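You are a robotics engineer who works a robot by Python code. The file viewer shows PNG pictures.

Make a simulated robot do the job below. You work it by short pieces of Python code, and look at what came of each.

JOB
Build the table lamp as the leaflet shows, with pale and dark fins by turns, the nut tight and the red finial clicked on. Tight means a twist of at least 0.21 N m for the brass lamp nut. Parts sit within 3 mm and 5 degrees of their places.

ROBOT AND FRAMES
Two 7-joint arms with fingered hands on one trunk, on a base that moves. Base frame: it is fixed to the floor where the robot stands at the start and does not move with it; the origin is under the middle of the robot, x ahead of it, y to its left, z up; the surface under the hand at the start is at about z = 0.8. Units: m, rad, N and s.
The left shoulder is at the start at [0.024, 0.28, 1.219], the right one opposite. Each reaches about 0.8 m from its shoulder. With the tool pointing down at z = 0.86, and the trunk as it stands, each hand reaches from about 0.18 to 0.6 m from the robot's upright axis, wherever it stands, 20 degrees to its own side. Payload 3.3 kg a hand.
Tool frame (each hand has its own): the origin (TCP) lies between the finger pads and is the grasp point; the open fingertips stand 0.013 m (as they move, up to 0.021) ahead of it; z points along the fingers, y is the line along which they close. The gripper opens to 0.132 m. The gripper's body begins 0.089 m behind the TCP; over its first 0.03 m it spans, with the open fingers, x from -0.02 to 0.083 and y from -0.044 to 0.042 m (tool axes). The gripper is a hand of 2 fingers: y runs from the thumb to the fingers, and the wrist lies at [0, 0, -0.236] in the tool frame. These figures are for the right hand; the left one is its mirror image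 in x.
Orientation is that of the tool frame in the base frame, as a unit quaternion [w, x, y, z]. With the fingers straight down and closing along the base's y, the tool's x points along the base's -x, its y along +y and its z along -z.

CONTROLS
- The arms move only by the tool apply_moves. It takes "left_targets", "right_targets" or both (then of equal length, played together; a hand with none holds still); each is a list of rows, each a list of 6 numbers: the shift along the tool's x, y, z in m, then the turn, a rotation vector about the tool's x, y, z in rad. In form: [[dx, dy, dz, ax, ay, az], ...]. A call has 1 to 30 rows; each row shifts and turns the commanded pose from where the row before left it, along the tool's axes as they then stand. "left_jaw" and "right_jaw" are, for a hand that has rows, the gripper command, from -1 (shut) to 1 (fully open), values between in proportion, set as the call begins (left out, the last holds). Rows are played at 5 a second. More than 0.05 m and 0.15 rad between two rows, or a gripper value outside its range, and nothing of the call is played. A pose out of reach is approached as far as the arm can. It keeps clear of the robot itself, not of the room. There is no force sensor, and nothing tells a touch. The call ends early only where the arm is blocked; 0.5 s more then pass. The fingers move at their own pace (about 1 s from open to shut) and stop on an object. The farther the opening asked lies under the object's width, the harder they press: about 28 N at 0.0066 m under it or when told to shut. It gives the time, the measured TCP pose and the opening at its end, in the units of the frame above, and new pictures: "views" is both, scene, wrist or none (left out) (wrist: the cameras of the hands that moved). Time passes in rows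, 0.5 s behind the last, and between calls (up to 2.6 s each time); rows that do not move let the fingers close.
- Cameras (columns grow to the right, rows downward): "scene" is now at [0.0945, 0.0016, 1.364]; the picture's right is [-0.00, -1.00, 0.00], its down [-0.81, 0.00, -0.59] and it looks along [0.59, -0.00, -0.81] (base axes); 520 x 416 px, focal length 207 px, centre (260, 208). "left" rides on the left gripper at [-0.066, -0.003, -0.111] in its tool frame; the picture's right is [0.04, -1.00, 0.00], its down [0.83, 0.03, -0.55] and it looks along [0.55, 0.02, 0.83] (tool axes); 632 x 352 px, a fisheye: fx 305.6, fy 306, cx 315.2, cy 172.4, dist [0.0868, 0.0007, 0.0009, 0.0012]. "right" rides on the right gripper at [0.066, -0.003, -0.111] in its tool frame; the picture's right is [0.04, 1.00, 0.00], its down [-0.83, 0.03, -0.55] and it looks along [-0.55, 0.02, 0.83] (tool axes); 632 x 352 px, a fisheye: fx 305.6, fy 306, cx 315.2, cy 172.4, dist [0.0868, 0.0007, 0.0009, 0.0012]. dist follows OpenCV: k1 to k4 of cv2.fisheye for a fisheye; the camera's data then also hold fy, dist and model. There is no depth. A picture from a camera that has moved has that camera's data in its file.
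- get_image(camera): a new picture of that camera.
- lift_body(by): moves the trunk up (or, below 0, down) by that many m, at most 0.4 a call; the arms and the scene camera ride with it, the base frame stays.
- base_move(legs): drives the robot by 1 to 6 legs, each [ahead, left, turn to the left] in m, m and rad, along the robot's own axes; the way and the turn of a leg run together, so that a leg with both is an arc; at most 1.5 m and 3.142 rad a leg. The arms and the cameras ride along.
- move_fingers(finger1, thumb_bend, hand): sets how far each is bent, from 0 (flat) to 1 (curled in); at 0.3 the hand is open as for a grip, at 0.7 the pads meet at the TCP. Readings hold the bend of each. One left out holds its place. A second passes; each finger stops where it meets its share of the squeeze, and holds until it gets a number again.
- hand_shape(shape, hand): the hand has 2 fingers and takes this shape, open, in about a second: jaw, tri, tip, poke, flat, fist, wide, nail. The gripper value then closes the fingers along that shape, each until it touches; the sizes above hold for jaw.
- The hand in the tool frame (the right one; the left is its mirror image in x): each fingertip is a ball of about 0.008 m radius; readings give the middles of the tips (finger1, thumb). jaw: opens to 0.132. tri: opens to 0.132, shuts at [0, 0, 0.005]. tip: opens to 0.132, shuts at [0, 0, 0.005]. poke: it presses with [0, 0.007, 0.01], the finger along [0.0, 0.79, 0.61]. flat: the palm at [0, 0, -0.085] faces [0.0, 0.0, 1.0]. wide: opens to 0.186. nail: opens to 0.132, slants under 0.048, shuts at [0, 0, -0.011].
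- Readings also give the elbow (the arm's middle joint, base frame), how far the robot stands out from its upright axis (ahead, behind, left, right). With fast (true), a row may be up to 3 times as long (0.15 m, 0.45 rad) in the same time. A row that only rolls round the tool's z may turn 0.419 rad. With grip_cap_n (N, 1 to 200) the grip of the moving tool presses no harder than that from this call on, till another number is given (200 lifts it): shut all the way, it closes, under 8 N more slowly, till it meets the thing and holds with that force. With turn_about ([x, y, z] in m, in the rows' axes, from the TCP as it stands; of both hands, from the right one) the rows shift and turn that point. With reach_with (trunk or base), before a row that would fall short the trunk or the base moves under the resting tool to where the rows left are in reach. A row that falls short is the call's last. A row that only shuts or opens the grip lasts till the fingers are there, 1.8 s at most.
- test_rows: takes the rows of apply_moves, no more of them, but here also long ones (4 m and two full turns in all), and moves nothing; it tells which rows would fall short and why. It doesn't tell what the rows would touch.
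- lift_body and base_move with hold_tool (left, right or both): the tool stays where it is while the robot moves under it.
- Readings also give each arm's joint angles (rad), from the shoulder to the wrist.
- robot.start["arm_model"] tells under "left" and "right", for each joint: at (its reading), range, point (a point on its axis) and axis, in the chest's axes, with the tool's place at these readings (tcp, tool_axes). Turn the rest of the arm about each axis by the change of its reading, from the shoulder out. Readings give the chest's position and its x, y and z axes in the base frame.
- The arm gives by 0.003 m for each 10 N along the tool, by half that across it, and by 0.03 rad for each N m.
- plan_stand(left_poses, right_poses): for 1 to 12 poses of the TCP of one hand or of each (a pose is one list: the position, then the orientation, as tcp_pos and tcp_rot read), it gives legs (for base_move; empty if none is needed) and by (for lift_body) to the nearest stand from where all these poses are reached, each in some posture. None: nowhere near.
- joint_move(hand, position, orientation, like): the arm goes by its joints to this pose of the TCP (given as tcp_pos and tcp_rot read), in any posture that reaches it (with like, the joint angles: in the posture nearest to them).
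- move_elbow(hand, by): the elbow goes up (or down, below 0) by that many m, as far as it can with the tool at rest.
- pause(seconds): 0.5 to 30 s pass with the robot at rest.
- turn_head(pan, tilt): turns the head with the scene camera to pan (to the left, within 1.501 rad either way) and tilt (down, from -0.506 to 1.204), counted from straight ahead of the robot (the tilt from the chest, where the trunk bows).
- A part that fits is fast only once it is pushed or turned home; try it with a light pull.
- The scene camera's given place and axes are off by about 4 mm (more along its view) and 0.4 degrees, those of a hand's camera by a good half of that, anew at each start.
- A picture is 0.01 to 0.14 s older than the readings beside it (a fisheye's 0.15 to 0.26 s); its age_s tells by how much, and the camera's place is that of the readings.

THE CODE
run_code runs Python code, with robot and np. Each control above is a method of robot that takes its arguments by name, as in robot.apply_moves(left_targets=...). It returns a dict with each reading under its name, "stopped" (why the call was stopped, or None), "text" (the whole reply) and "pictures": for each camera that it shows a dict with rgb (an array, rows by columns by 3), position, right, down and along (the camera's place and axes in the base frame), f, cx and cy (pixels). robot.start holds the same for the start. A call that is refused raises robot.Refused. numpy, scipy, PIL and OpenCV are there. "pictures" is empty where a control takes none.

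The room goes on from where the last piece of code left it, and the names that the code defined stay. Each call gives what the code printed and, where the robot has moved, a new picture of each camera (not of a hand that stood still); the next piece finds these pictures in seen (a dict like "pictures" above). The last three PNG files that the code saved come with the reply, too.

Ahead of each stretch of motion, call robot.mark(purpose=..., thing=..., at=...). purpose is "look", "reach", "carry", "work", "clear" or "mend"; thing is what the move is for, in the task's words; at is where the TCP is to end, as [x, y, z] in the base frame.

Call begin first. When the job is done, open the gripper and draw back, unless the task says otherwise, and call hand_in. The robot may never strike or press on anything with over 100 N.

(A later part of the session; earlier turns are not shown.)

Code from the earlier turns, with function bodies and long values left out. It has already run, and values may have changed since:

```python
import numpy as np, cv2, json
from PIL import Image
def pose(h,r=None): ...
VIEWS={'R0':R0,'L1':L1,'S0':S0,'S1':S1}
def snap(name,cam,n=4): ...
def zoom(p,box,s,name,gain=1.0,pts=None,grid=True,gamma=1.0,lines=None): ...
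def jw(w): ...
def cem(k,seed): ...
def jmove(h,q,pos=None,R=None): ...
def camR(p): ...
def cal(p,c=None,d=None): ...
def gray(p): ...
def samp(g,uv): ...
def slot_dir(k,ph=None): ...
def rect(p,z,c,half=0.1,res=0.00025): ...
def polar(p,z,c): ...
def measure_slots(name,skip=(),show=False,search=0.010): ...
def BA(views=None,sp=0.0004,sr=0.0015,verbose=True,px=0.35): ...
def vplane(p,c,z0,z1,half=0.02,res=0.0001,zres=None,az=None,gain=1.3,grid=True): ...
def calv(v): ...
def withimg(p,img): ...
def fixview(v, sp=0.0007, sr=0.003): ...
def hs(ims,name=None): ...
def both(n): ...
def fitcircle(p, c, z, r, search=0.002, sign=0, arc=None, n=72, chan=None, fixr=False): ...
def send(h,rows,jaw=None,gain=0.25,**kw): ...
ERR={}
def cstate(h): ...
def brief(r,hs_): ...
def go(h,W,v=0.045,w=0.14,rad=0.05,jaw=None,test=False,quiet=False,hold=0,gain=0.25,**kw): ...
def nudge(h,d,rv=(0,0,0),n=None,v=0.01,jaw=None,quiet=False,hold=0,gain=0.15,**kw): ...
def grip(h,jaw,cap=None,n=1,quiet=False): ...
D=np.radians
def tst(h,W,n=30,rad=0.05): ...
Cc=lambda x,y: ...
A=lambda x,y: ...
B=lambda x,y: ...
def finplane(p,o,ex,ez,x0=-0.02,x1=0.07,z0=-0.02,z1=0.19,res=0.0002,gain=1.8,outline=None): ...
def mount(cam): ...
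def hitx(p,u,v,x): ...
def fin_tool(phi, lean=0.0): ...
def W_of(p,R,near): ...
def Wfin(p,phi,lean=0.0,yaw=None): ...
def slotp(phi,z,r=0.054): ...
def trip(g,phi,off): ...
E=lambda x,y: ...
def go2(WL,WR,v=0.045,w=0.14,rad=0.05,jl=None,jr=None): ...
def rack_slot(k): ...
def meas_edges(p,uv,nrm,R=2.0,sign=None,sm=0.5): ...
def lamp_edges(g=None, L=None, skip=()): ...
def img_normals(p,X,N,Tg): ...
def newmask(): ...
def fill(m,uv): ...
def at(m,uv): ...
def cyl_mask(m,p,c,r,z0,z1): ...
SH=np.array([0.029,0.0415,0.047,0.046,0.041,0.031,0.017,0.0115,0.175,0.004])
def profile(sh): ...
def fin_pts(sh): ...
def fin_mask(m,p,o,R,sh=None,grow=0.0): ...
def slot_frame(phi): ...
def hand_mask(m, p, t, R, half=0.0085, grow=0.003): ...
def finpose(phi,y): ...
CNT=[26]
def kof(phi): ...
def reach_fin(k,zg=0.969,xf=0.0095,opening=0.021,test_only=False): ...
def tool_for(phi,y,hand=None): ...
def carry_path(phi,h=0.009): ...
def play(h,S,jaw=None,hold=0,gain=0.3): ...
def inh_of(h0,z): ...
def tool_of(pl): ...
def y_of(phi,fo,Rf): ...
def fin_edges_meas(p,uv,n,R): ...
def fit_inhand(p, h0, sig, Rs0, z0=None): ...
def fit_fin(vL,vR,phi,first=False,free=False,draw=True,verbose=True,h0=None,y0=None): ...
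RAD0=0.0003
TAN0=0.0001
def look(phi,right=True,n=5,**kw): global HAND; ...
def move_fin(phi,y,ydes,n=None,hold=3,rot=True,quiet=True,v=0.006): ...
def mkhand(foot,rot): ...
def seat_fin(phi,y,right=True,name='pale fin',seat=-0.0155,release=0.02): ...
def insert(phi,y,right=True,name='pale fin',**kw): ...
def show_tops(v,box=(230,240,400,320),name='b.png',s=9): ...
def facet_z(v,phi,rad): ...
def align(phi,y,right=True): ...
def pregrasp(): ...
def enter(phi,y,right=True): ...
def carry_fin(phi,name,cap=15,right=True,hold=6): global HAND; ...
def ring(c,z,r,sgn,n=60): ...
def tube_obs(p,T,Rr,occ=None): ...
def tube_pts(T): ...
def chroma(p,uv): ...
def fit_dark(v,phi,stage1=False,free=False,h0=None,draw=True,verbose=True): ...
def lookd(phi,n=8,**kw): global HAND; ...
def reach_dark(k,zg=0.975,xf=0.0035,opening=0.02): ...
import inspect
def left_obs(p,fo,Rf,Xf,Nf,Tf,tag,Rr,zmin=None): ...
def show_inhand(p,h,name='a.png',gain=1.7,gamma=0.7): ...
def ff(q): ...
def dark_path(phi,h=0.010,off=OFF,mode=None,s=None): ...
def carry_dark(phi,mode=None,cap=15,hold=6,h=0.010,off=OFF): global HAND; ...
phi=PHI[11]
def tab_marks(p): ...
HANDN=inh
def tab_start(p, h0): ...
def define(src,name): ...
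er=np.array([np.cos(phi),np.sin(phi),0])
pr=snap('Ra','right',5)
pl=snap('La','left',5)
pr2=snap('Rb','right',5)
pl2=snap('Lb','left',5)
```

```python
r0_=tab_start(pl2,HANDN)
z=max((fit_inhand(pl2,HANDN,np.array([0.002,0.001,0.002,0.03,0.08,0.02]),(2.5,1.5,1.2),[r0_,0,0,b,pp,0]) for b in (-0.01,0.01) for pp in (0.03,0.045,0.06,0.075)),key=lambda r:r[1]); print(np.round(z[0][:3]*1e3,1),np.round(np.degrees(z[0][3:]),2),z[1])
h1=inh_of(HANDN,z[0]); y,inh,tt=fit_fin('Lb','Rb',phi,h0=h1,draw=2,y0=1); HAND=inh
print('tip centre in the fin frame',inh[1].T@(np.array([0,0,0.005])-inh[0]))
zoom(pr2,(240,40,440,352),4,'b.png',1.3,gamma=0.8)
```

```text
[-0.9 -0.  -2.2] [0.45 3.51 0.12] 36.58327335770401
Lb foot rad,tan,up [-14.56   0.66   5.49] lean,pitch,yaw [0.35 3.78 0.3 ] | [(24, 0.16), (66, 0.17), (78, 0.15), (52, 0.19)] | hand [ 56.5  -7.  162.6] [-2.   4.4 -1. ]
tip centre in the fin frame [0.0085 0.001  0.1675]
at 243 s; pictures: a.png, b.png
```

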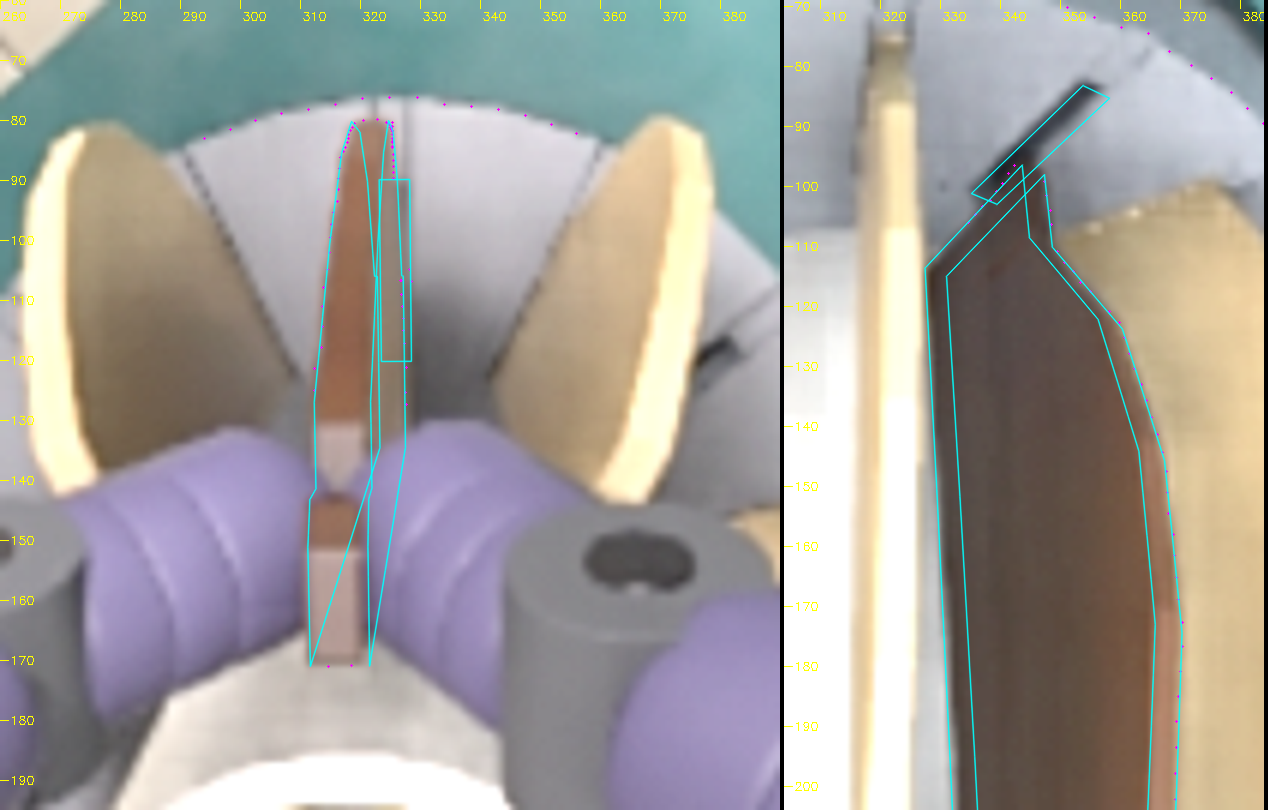

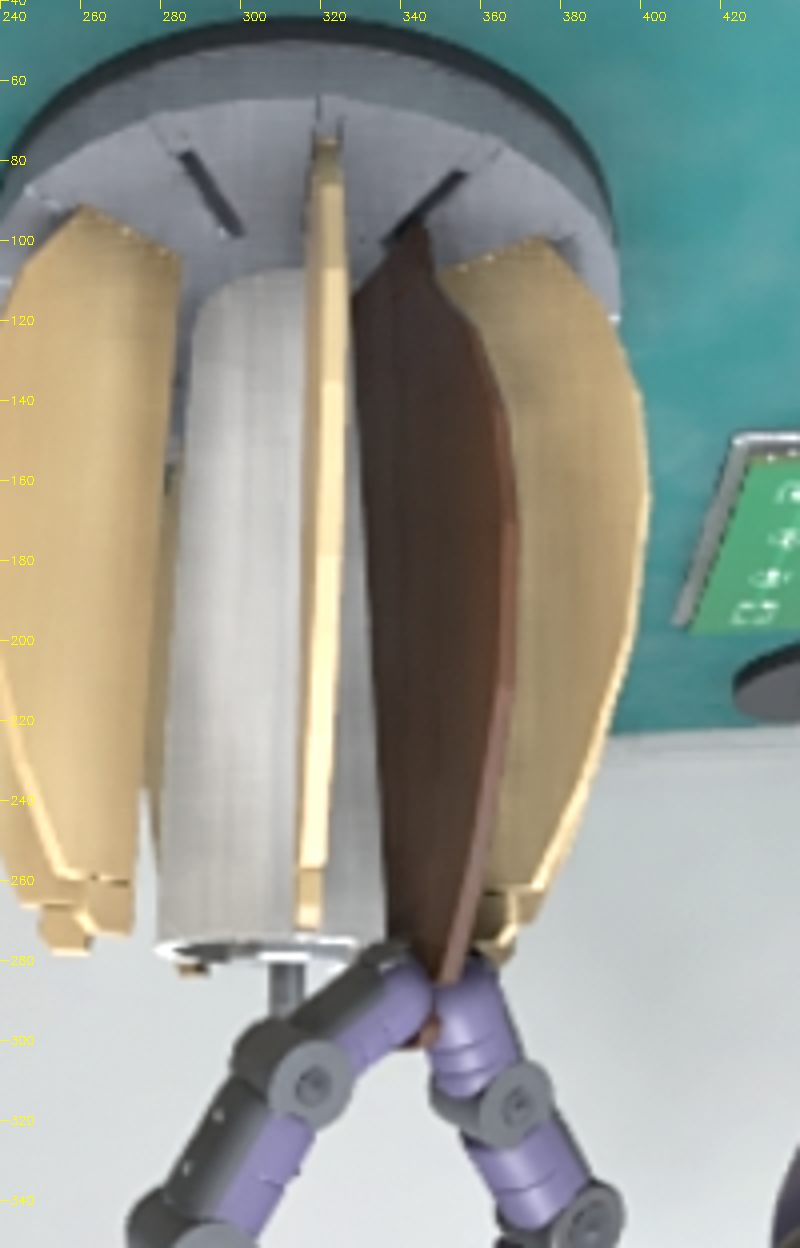

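```python
robot.mark(purpose="mend", thing="dark fin", at=[float(x) for x in tool_for(phi,[0,0,-0.005,0,0,0],HAND)[:3]])
move_fin(phi,y,[RAD0,TAN0,0.0045,0,D(0.3),0],rot=True,n=4,hold=3)
y1=lookd(phi); snap('R%d'%CNT[0],'right',5); Image.open('a.png').save('b.png')
y,inh,tt=fit_fin('L%d'%CNT[0],'R%d'%CNT[0],phi,h0=HAND,draw=2)
```

```text
L87 foot rad,tan,up [ 1.49 -1.17  0.39] lean,pitch,yaw [-0.53  0.15  0.71] | [(28, 0.14), (15, 0.27), (109, 0.07), (72, 0.24)] | hand [ 58.1  -8.5 165.1] [-2.6  4.4 -0.3]
L87 foot rad,tan,up [-1.23 -0.93  2.77] lean,pitch,yaw [-0.45  1.28  0.24] | [(16, 0.17), (71, 0.24), (77, 0.15), (71, 0.2)] | hand [ 59.7  -8.2 161.3] [-2.5  5.6 -0.5]
at 244 s; pictures: scene, left, b.png, a.png
```

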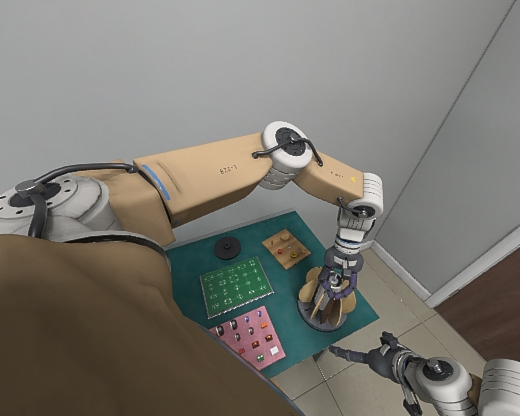

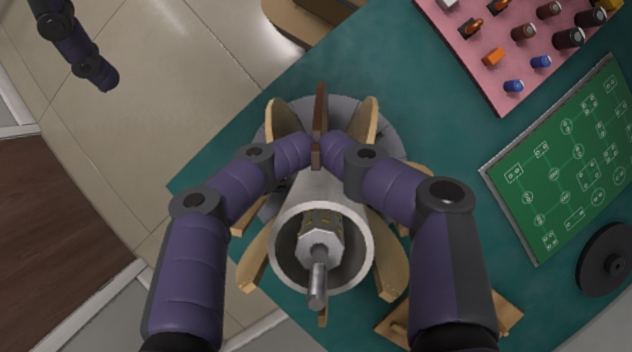

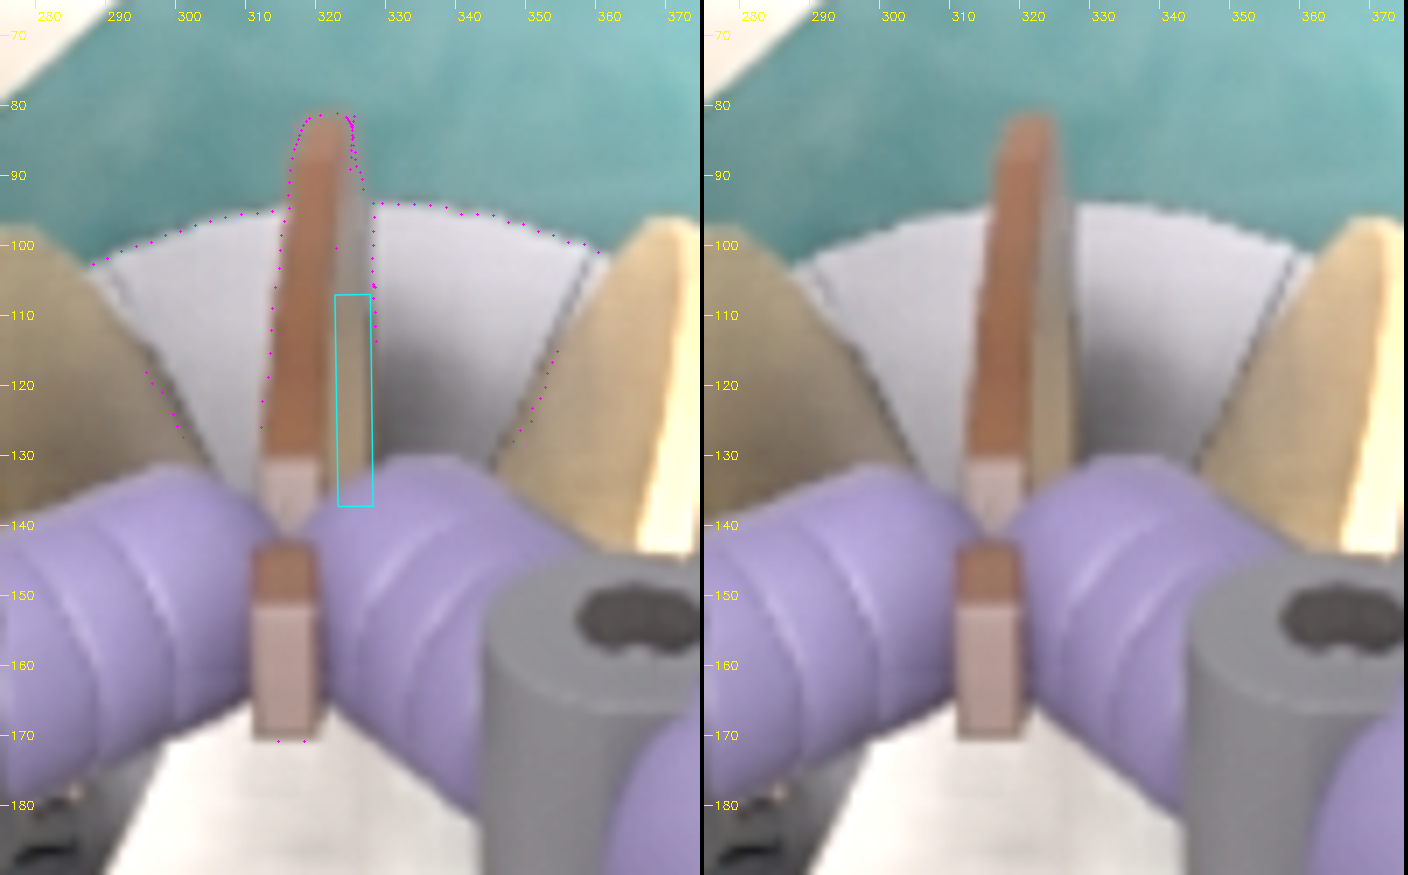

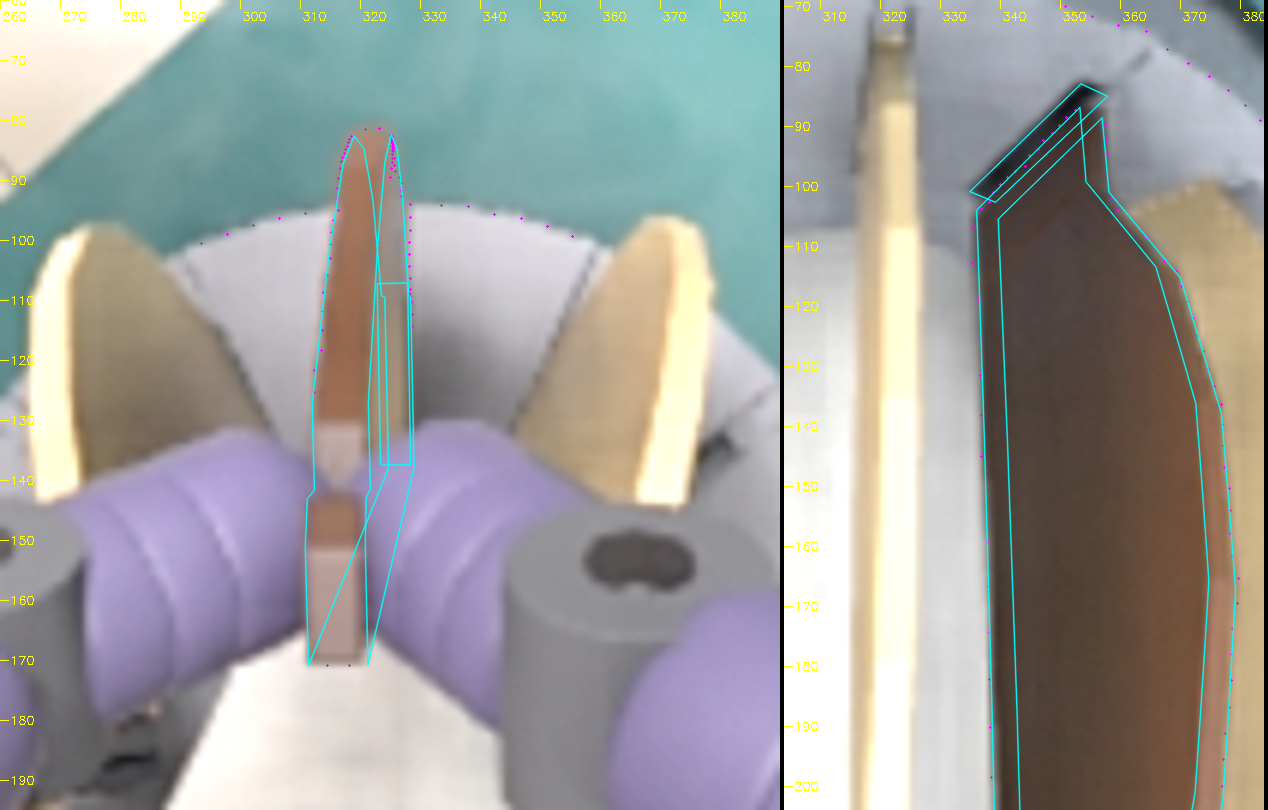

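```python
CUR={'phi':phi}
def left_obs(p,fo,Rf,Xf,Nf,Tf,tag,Rr,zmin=None):
    own=newmask(); fin_mask(own,p,fo,Rf); Xw=fo+Xf@Rf.T
    uv,n=img_normals(p,Xw,Nf@Rf.T,Tf@Rf.T); ins,outs=at(own,uv-n*0.8),at(own,uv+n*0.8); n=np.where((outs&~ins)[:,None],-n,n)
    sil=at(own,uv-n*0.8)&~at(own,uv+n*0.45)&~at(own,uv+n*1.5)
    top=(tag[:,0]==11)&(tag[:,1]==1)&(uv[:,1]>166)
    face=np.isin(tag[:,0],(4,5,6))&(uv[:,1]<127)        # both borders of the curved edge face
    cross=np.isin(tag[:,0],(103,104,105))&sil
    vis=((uv[:,1]<127)&sil&np.isin(tag[:,0],(3,4,5,6))&(n[:,0]<0.3))|face|cross|(tag[:,0]==112)
    d,s,ca,cb=fin_edges_meas(p,uv,n,Rr); ok=vis&(s>1.2)&(ca>cb+0.03)
    if zmin is not None: ok&=Xw[:,2]>zmin
    w=np.clip(s/5,0.3,1); idx=np.where(ok)[0]
    if len(idx): w[idx]/=np.sqrt((np.linalg.norm(uv[idx,None]-uv[None,idx],axis=-1)<1.0).sum(1))
    w[cross|(tag[:,0]==112)]=1.5
    return ok,uv[ok]+n[ok]*d[ok,None],n[ok],w[ok]
SHP=SH.copy(); SH[9]=0.0038
for v,h0 in (('82',HANDN),('83',HANDN),('84',HANDN),('87',inh)):
    fit_dark('L'+v,phi,h0=h0,stage1=(v=='82')); Image.open('a.png').save('b.png'); y,inh2,tt=fit_fin('L'+v,'R'+v,phi,h0=h0,draw=2)
```

```text
junction offsets [1.77, 0.31] tube [ 0.5   0.11 -0.25] slot pts 14
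L82 foot rad,tan,up [-2.73  4.94  8.82] lean,pitch,yaw [ 0.13  0.34 -0.57] | [(43, 0.14), (21, 0.14), (90, 0.07), (52, 0.23)] | hand [ 45.8  -7.6 163.7] [-2.4  0.9 -2. ]
L82 foot rad,tan,up [-2.74  4.24  8.12] lean,pitch,yaw [0.05 0.1  0.07] | [(24, 0.12), (52, 0.22), (77, 0.17), (44, 0.15)] | hand [ 45.8  -8.1 163.9] [-2.5  0.9 -1.2]
L83 foot rad,tan,up [ 0.57 -0.02  4.06] lean,pitch,yaw [-0.17  0.37  0.04] | [(29, 0.11), (20, 0.3), (102, 0.08), (52, 0.25)] | hand [ 45.8  -8.4 163.7] [-2.7  0.9 -1.3]
L83 foot rad,tan,up [0.54 0.72 3.54] lean,pitch,yaw [0.02 0.42 0.14] | [(23, 0.1), (52, 0.28), (77, 0.15), (66, 0.16)] | hand [ 45.9  -8.  163.6] [-2.5  1.  -1.3]
L84 foot rad,tan,up [ 0.85  0.05 -3.71] lean,pitch,yaw [0.42 0.08 0.09] | [(29, 0.17), (20, 0.3), (106, 0.08), (52, 0.21)] | hand [ 45.  -7. 164.] [-2.1  0.7 -1.2]
L84 foot rad,tan,up [ 0.86  0.86 -4.41] lean,pitch,yaw [ 0.61 -0.08  0.17] | [(21, 0.12), (52, 0.17), (77, 0.16), (57, 0.19)] | hand [ 45.   -6.4 164.1] [-1.8  0.7 -1.3]
L87 foot rad,tan,up [ 0.13 -0.67  3.66] lean,pitch,yaw [-0.29  0.84  0.41] | [(28, 0.14), (15, 0.27), (109, 0.07), (44, 0.17)] | hand [ 58.2  -7.9 161.6] [-2.4  5.1 -0.6]
L87 foot rad,tan,up [-0.2  -0.02  3.5 ] lean,pitch,yaw [-0.1   0.94 -0.39] | [(17, 0.09), (44, 0.15), (77, 0.15), (71, 0.2)] | hand [ 58.3  -7.1 160.6] [-2.1  5.3 -1.2]
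at 244 s; pictures: b.png, a.png
```

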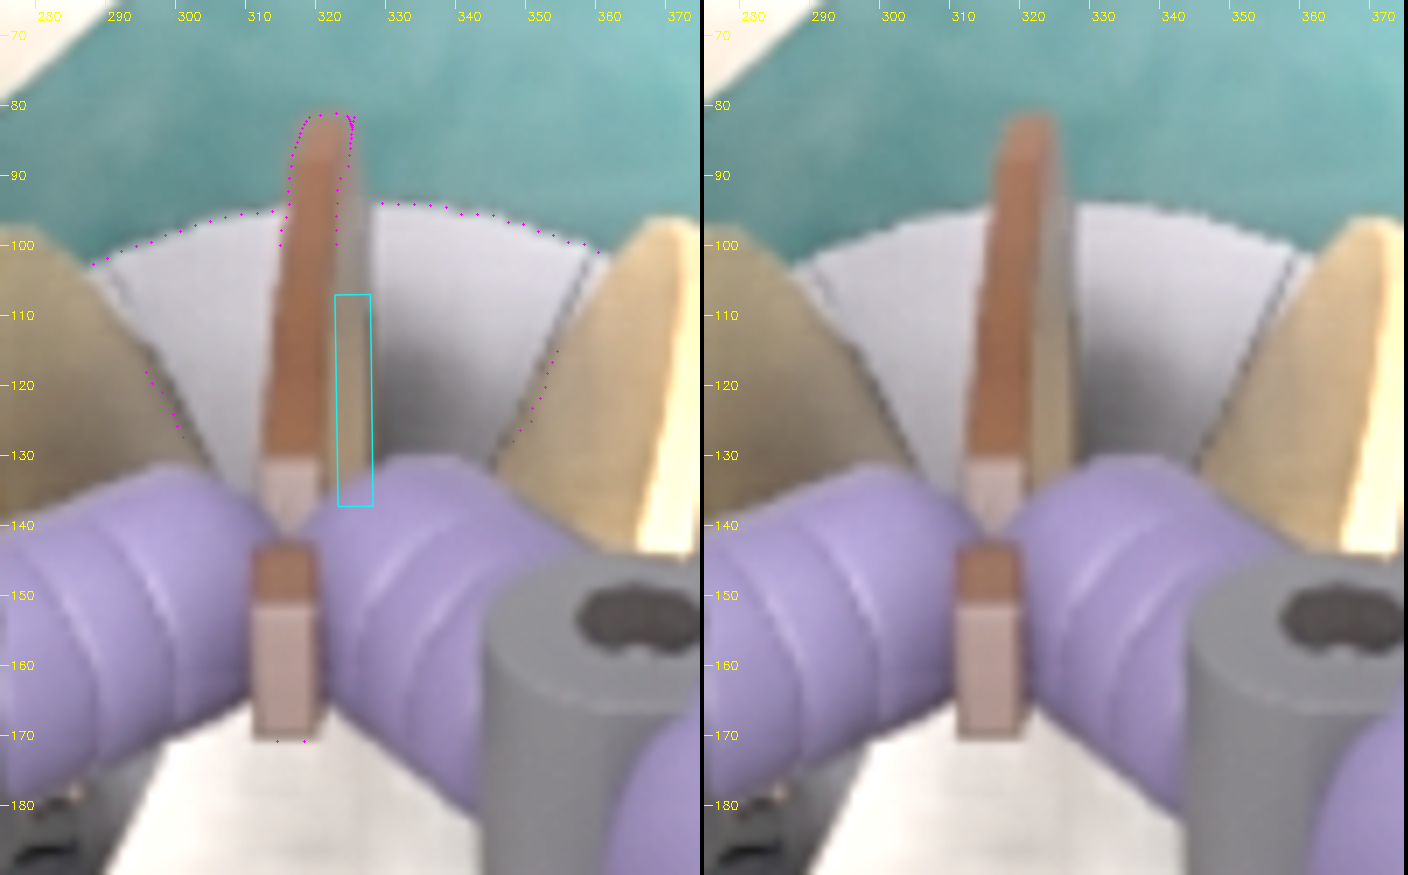

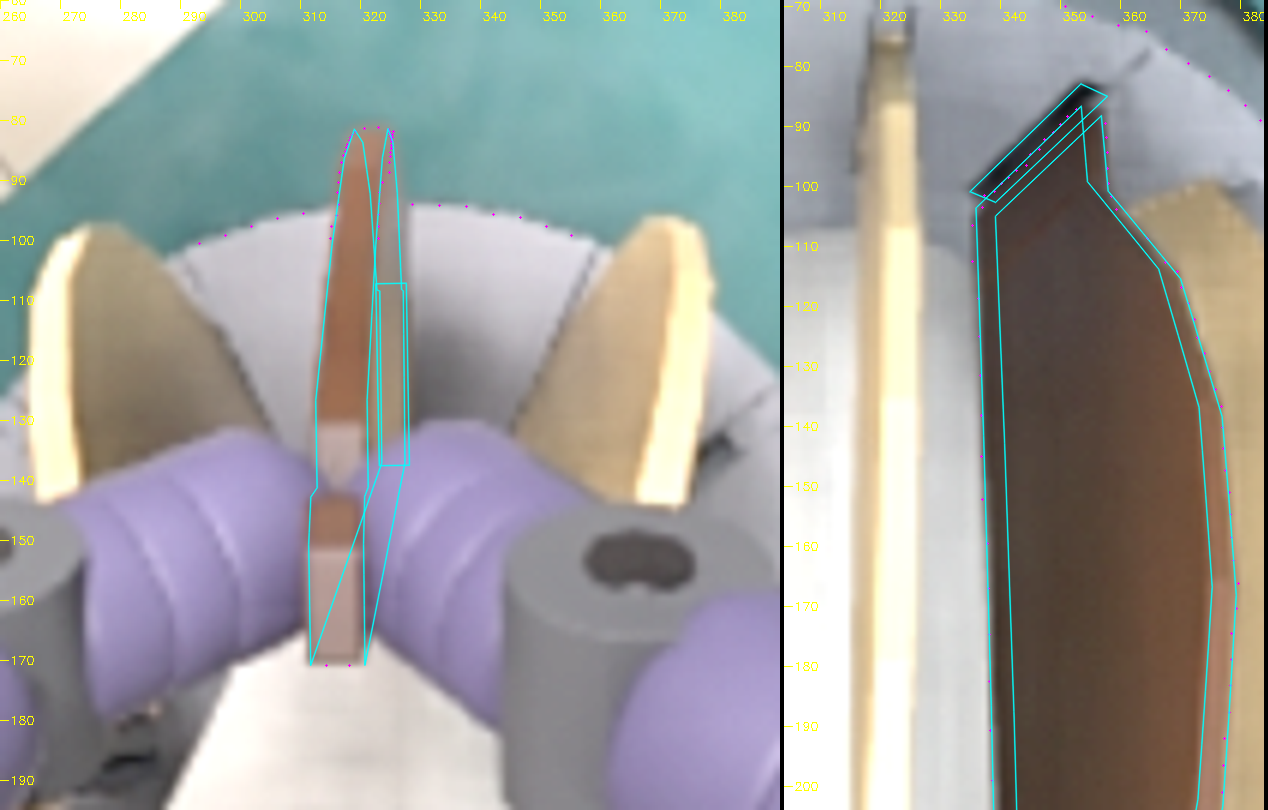

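```python
HAND=inh2; print('tip centre in the fin frame',HAND[1].T@(np.array([0,0,0.005])-HAND[0]))
src=inspect.getsource(left_obs).replace("np.isin(tag[:,0],(4,5,6))","np.isin(tag[:,0],(4,5,6,7))").replace("np.isin(tag[:,0],(3,4,5,6))","np.isin(tag[:,0],(3,4,5,6,7))"); define(src,'left_obs')
robot.mark(purpose="carry", thing="dark fin", at=[float(x) for x in tool_for(phi,[0,0,-0.005,0,0,0],HAND)[:3]])
move_fin(phi,y,[RAD0,0.0003,-0.005,0,0,0],rot=False,v=0.003)
y1=lookd(phi); pr=snap('R%d'%CNT[0],'right',5)
y,inh,tt=fit_fin('L%d'%CNT[0],'R%d'%CNT[0],phi,h0=inh2,draw=2)
zoom(pr,(280,230,420,340),7,'b.png',1.3,gamma=0.8)
```

```text
tip centre in the fin frame [0.0082 0.001  0.1662]
L88 foot rad,tan,up [-0.77  0.74  0.73] lean,pitch,yaw [-0.64  1.17 -0.48] | [(29, 0.22), (15, 0.27), (107, 0.08), (60, 0.15)] | hand [ 58.3  -8.9 159.9] [-2.8  5.4 -1.3]
L88 foot rad,tan,up [-0.61  0.91 -0.  ] lean,pitch,yaw [-0.48  0.84 -0.61] | [(17, 0.13), (61, 0.15), (78, 0.16), (54, 0.2)] | hand [ 58.4  -8.7 160.3] [-2.8  5.4 -1.5]
at 246 s; pictures: scene, left, a.png, b.png
```

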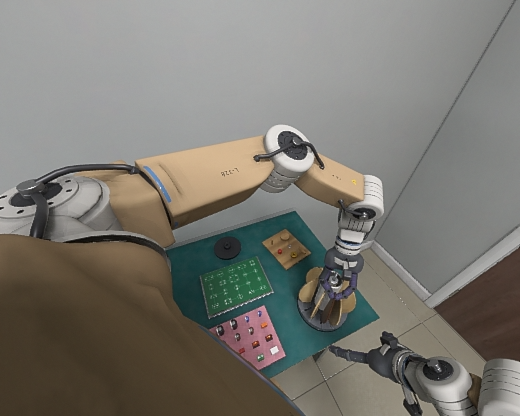

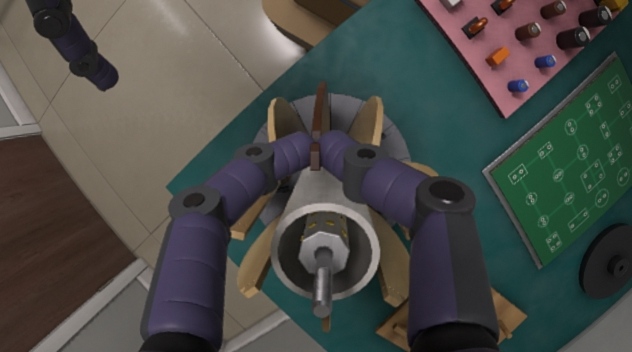

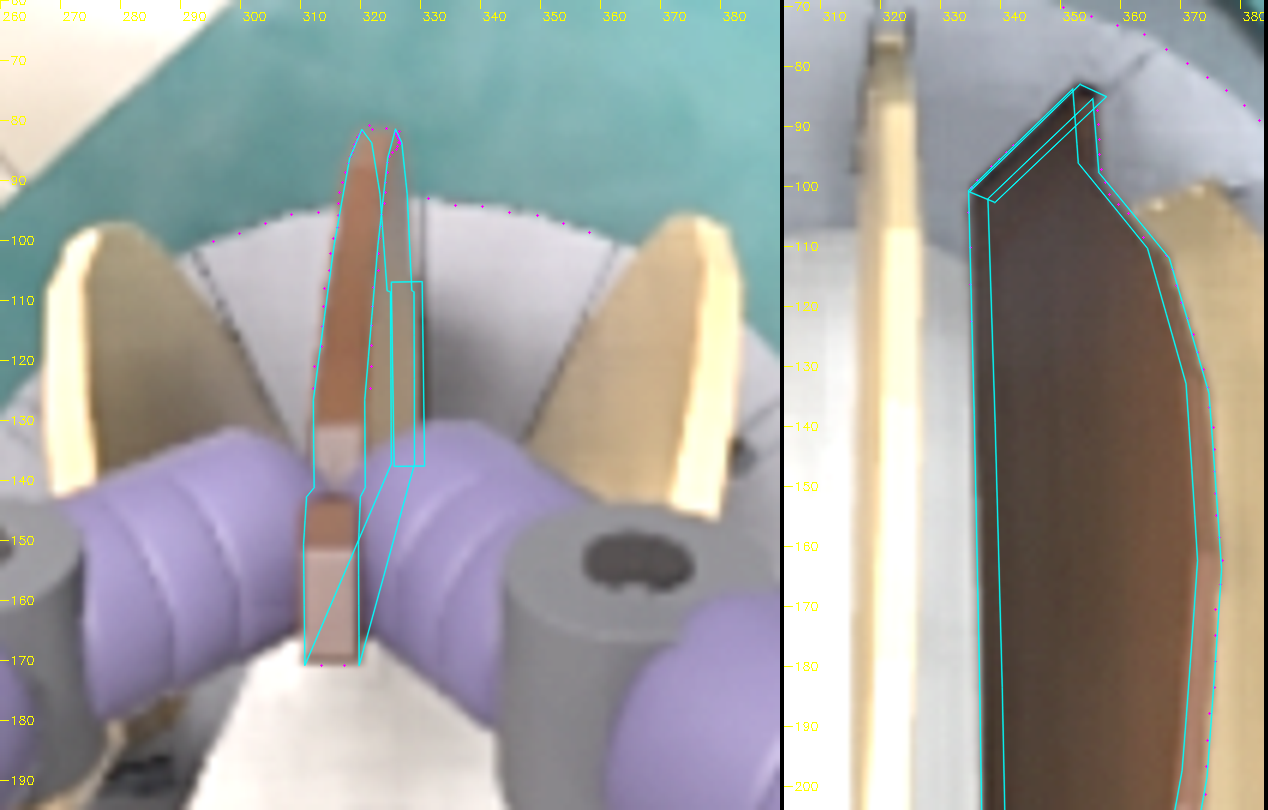

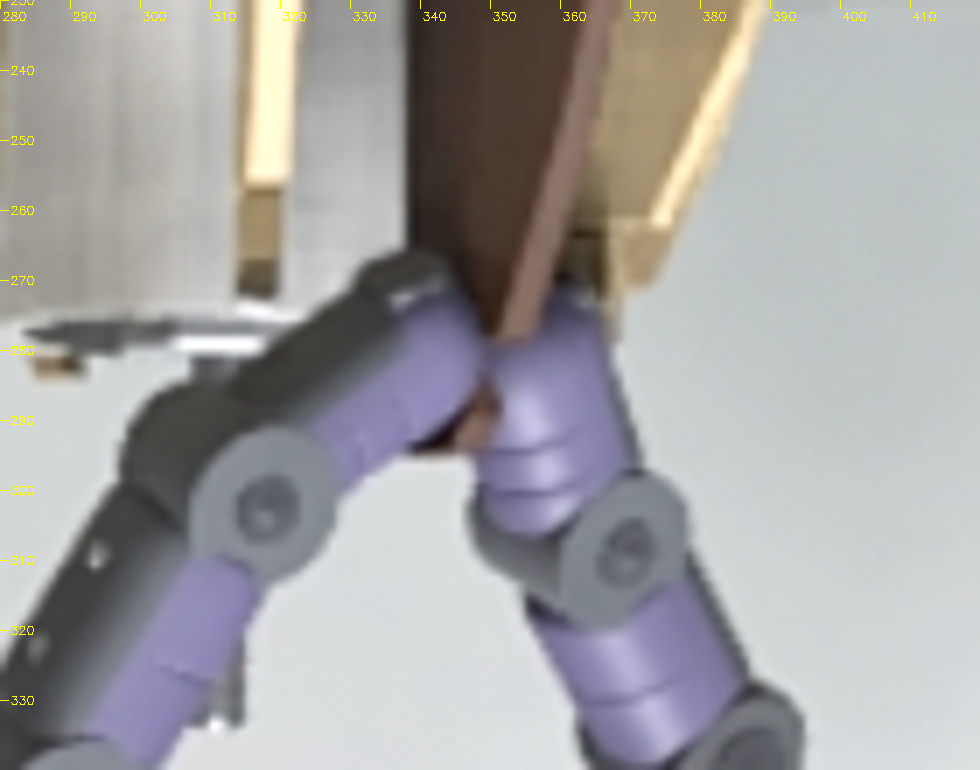

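```python
et=np.array([-er[1],er[0],0]); print(np.round(ERR['left']*1e3,1))
robot.mark(purpose="mend", thing="dark fin", at=[float(x) for x in tool_for(phi,[0,0,-0.005,0,0,0],HAND)[:3]])
nudge('left',np.array([0,0,0.0065])-et*0.0007+er*0.0007,n=2,hold=3,gain=0)
y1=lookd(phi); pr=snap('R%d'%CNT[0],'right',5)
y,inh,tt=fit_fin('L%d'%CNT[0],'R%d'%CNT[0],phi,h0=inh2,draw=2)
```

```text
[ 0.2 -2.5  5.  -1.   0.2 -0.9]
left t 246.9 state [ 0.3065 -0.1225  0.9988 -0.7349  0.2221  0.3025] err [ 0.5 -0.1 -0.3 -0.9  0.2 -0.8] w 0.002 q [1.525, 0.106, -2.121, 1.044, -1.009, 0.595, 1.597] stop None
L89 foot rad,tan,up [-0.18  0.1   3.34] lean,pitch,yaw [ 0.09  1.36 -0.51] | [(28, 0.19), (14, 0.33), (109, 0.08), (68, 0.25)] | hand [ 58.4  -6.7 159.4] [-2.   5.5 -1.5]
L89 foot rad,tan,up [ 0.11 -0.25  0.73] lean,pitch,yaw [ 0.09  0.87 -0.64] | [(17, 0.15), (68, 0.26), (77, 0.14), (57, 0.19)] | hand [ 58.5  -6.7 160.1] [-2.   5.4 -1.4]
at 247 s; pictures: scene, a.png
```

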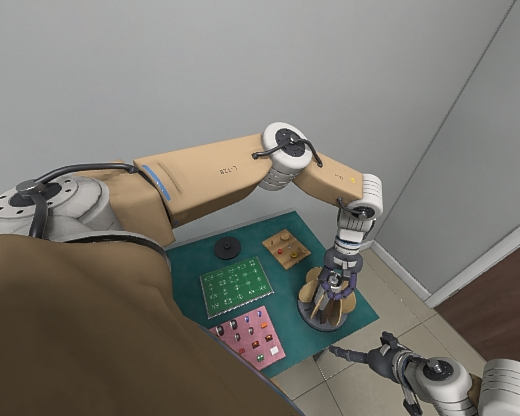

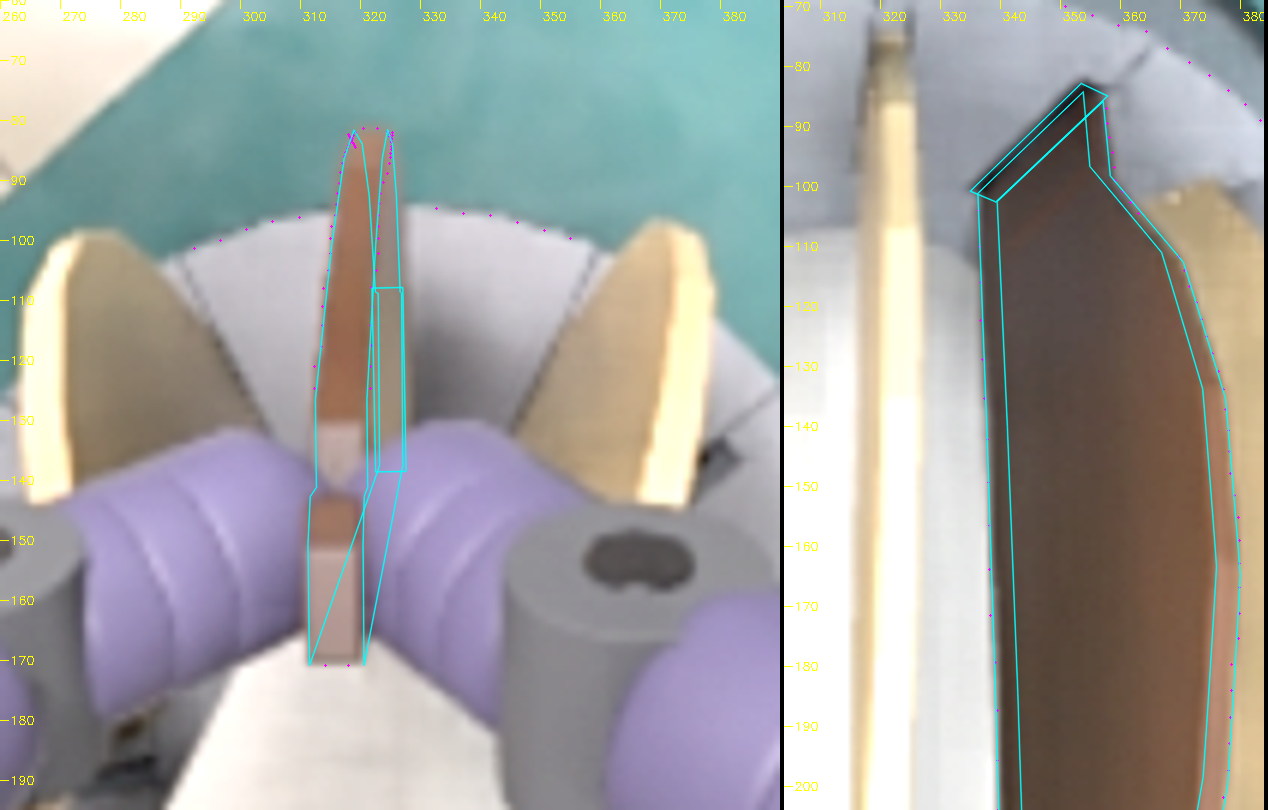

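```python
robot.mark(purpose="carry", thing="dark fin", at=[float(x) for x in pose('left')[0]-[0,0,0.0055]])
HAND=inh
nudge('left',np.array([0,0,-0.0055]),n=3,hold=3,gain=0)
CNT[0]+=1; snap('L%d'%CNT[0],'left',8); pr=snap('R%d'%CNT[0],'right',5)
y,inh,tt=fit_fin('L%d'%CNT[0],'R%d'%CNT[0],phi,h0=inh2,draw=2)
zoom(pr,(280,230,420,340),7,'b.png',1.3,gamma=0.8)
```

```text
left t 248.2 state [ 0.3066 -0.1208  0.9926 -0.7349  0.2221  0.3025] err [ 0.6  1.6 -1.  -0.9  0.2 -0.8] w 0.002 q [1.511, 0.101, -2.126, 1.028, -1.002, 0.595, 1.592] stop None
L90 foot rad,tan,up [ 0.31  0.62 -4.67] lean,pitch,yaw [ 0.46  0.96 -0.33] | [(16, 0.16), (68, 0.29), (77, 0.16), (57, 0.18)] | hand [ 58.3  -5.5 160.3] [-1.6  5.4 -1.3]
at 248 s; pictures: scene, left, a.png, b.png
```

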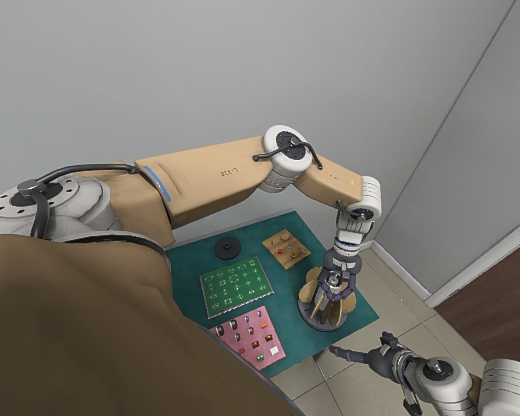

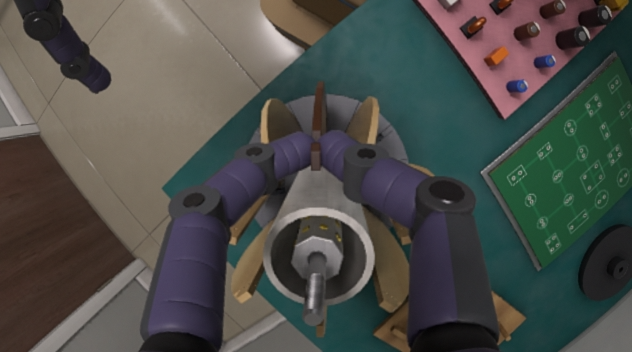

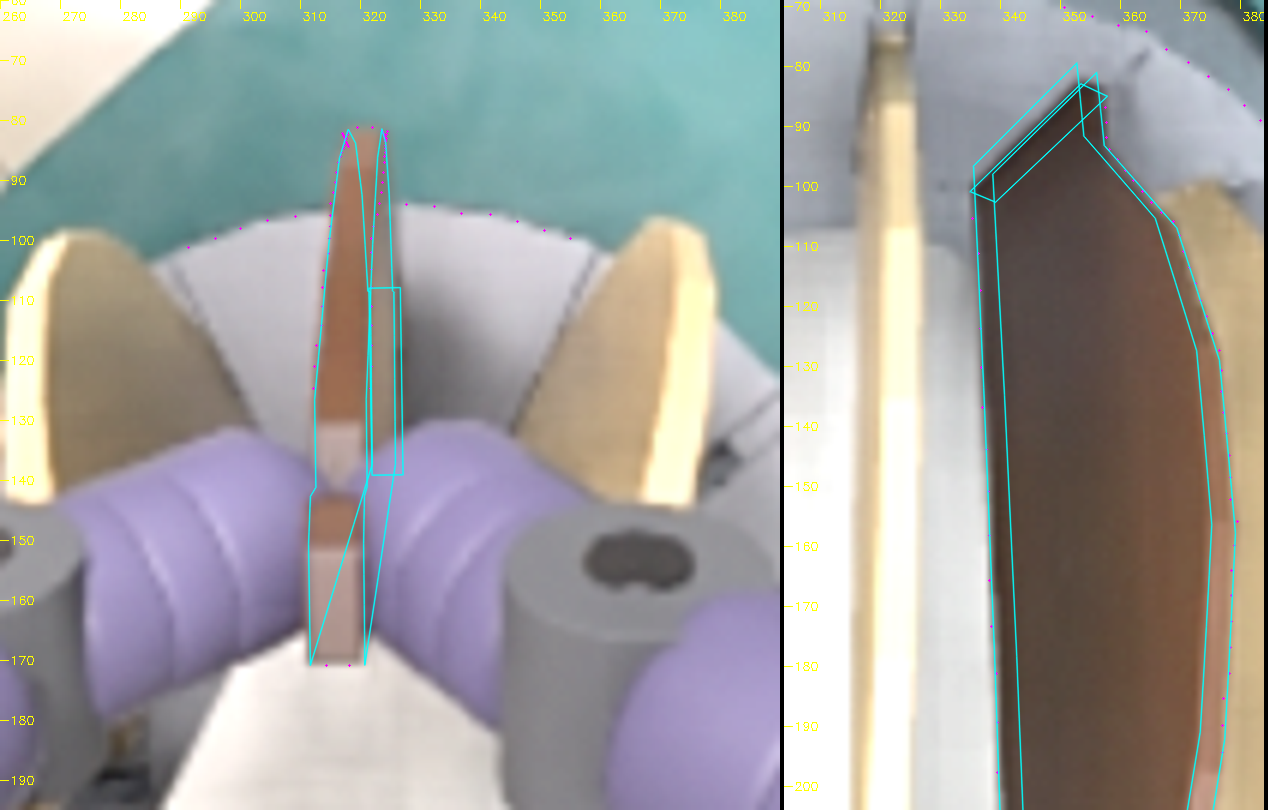

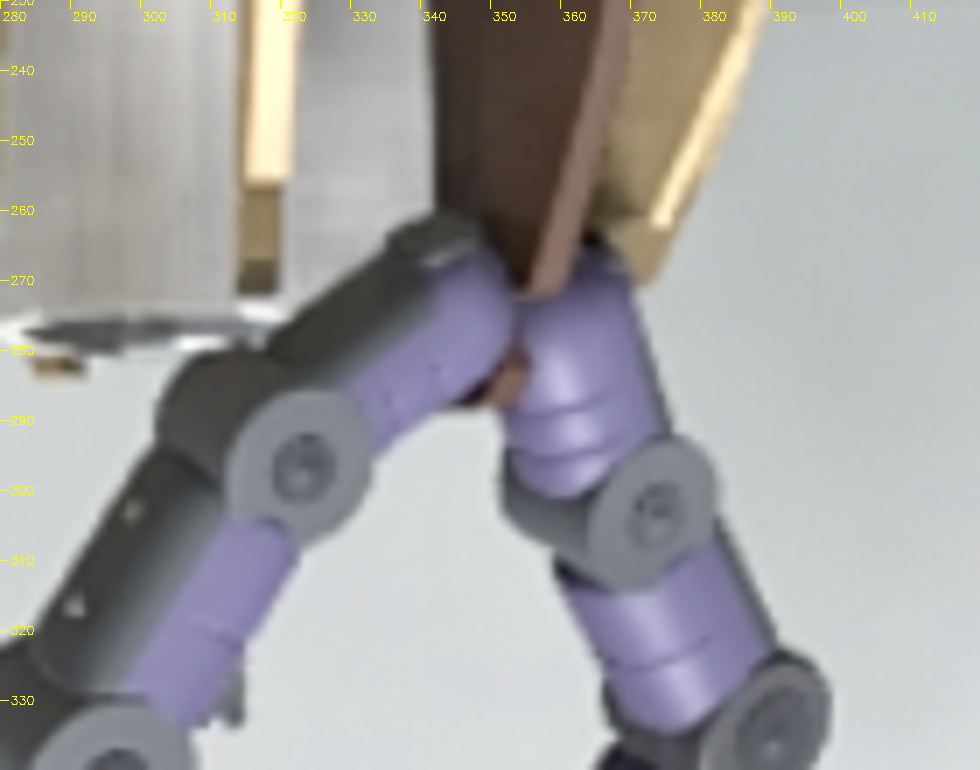

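```python
robot.mark(purpose="clear", thing="dark fin", at=[float(x) for x in np.r_[pose('left')[0][:2],1.075]])
grip('left',jw(0.0095),n=3)
CNT[0]+=1; pl=snap('L%d'%CNT[0],'left',8); pr=snap('R%d'%CNT[0],'right',5)
zoom(pr,(240,40,440,352),4,'b.png',1.3,gamma=0.8)
hs([zoom(q,(275,65,375,190),6,None,1.7,gamma=0.75) for q in (VIEWS['L90'],pl)],'a.png')
```

```text
left t 249.6 state [ 0.3067 -0.1208  0.9927 -0.7349  0.2221  0.3025] err [ 0.7  1.6 -0.9 -0.9  0.2 -0.8] w 0.0089 q [1.513, 0.101, -2.126, 1.028, -1.002, 0.595, 1.59] stop None
at 250 s; pictures: scene, left, b.png, a.png
```

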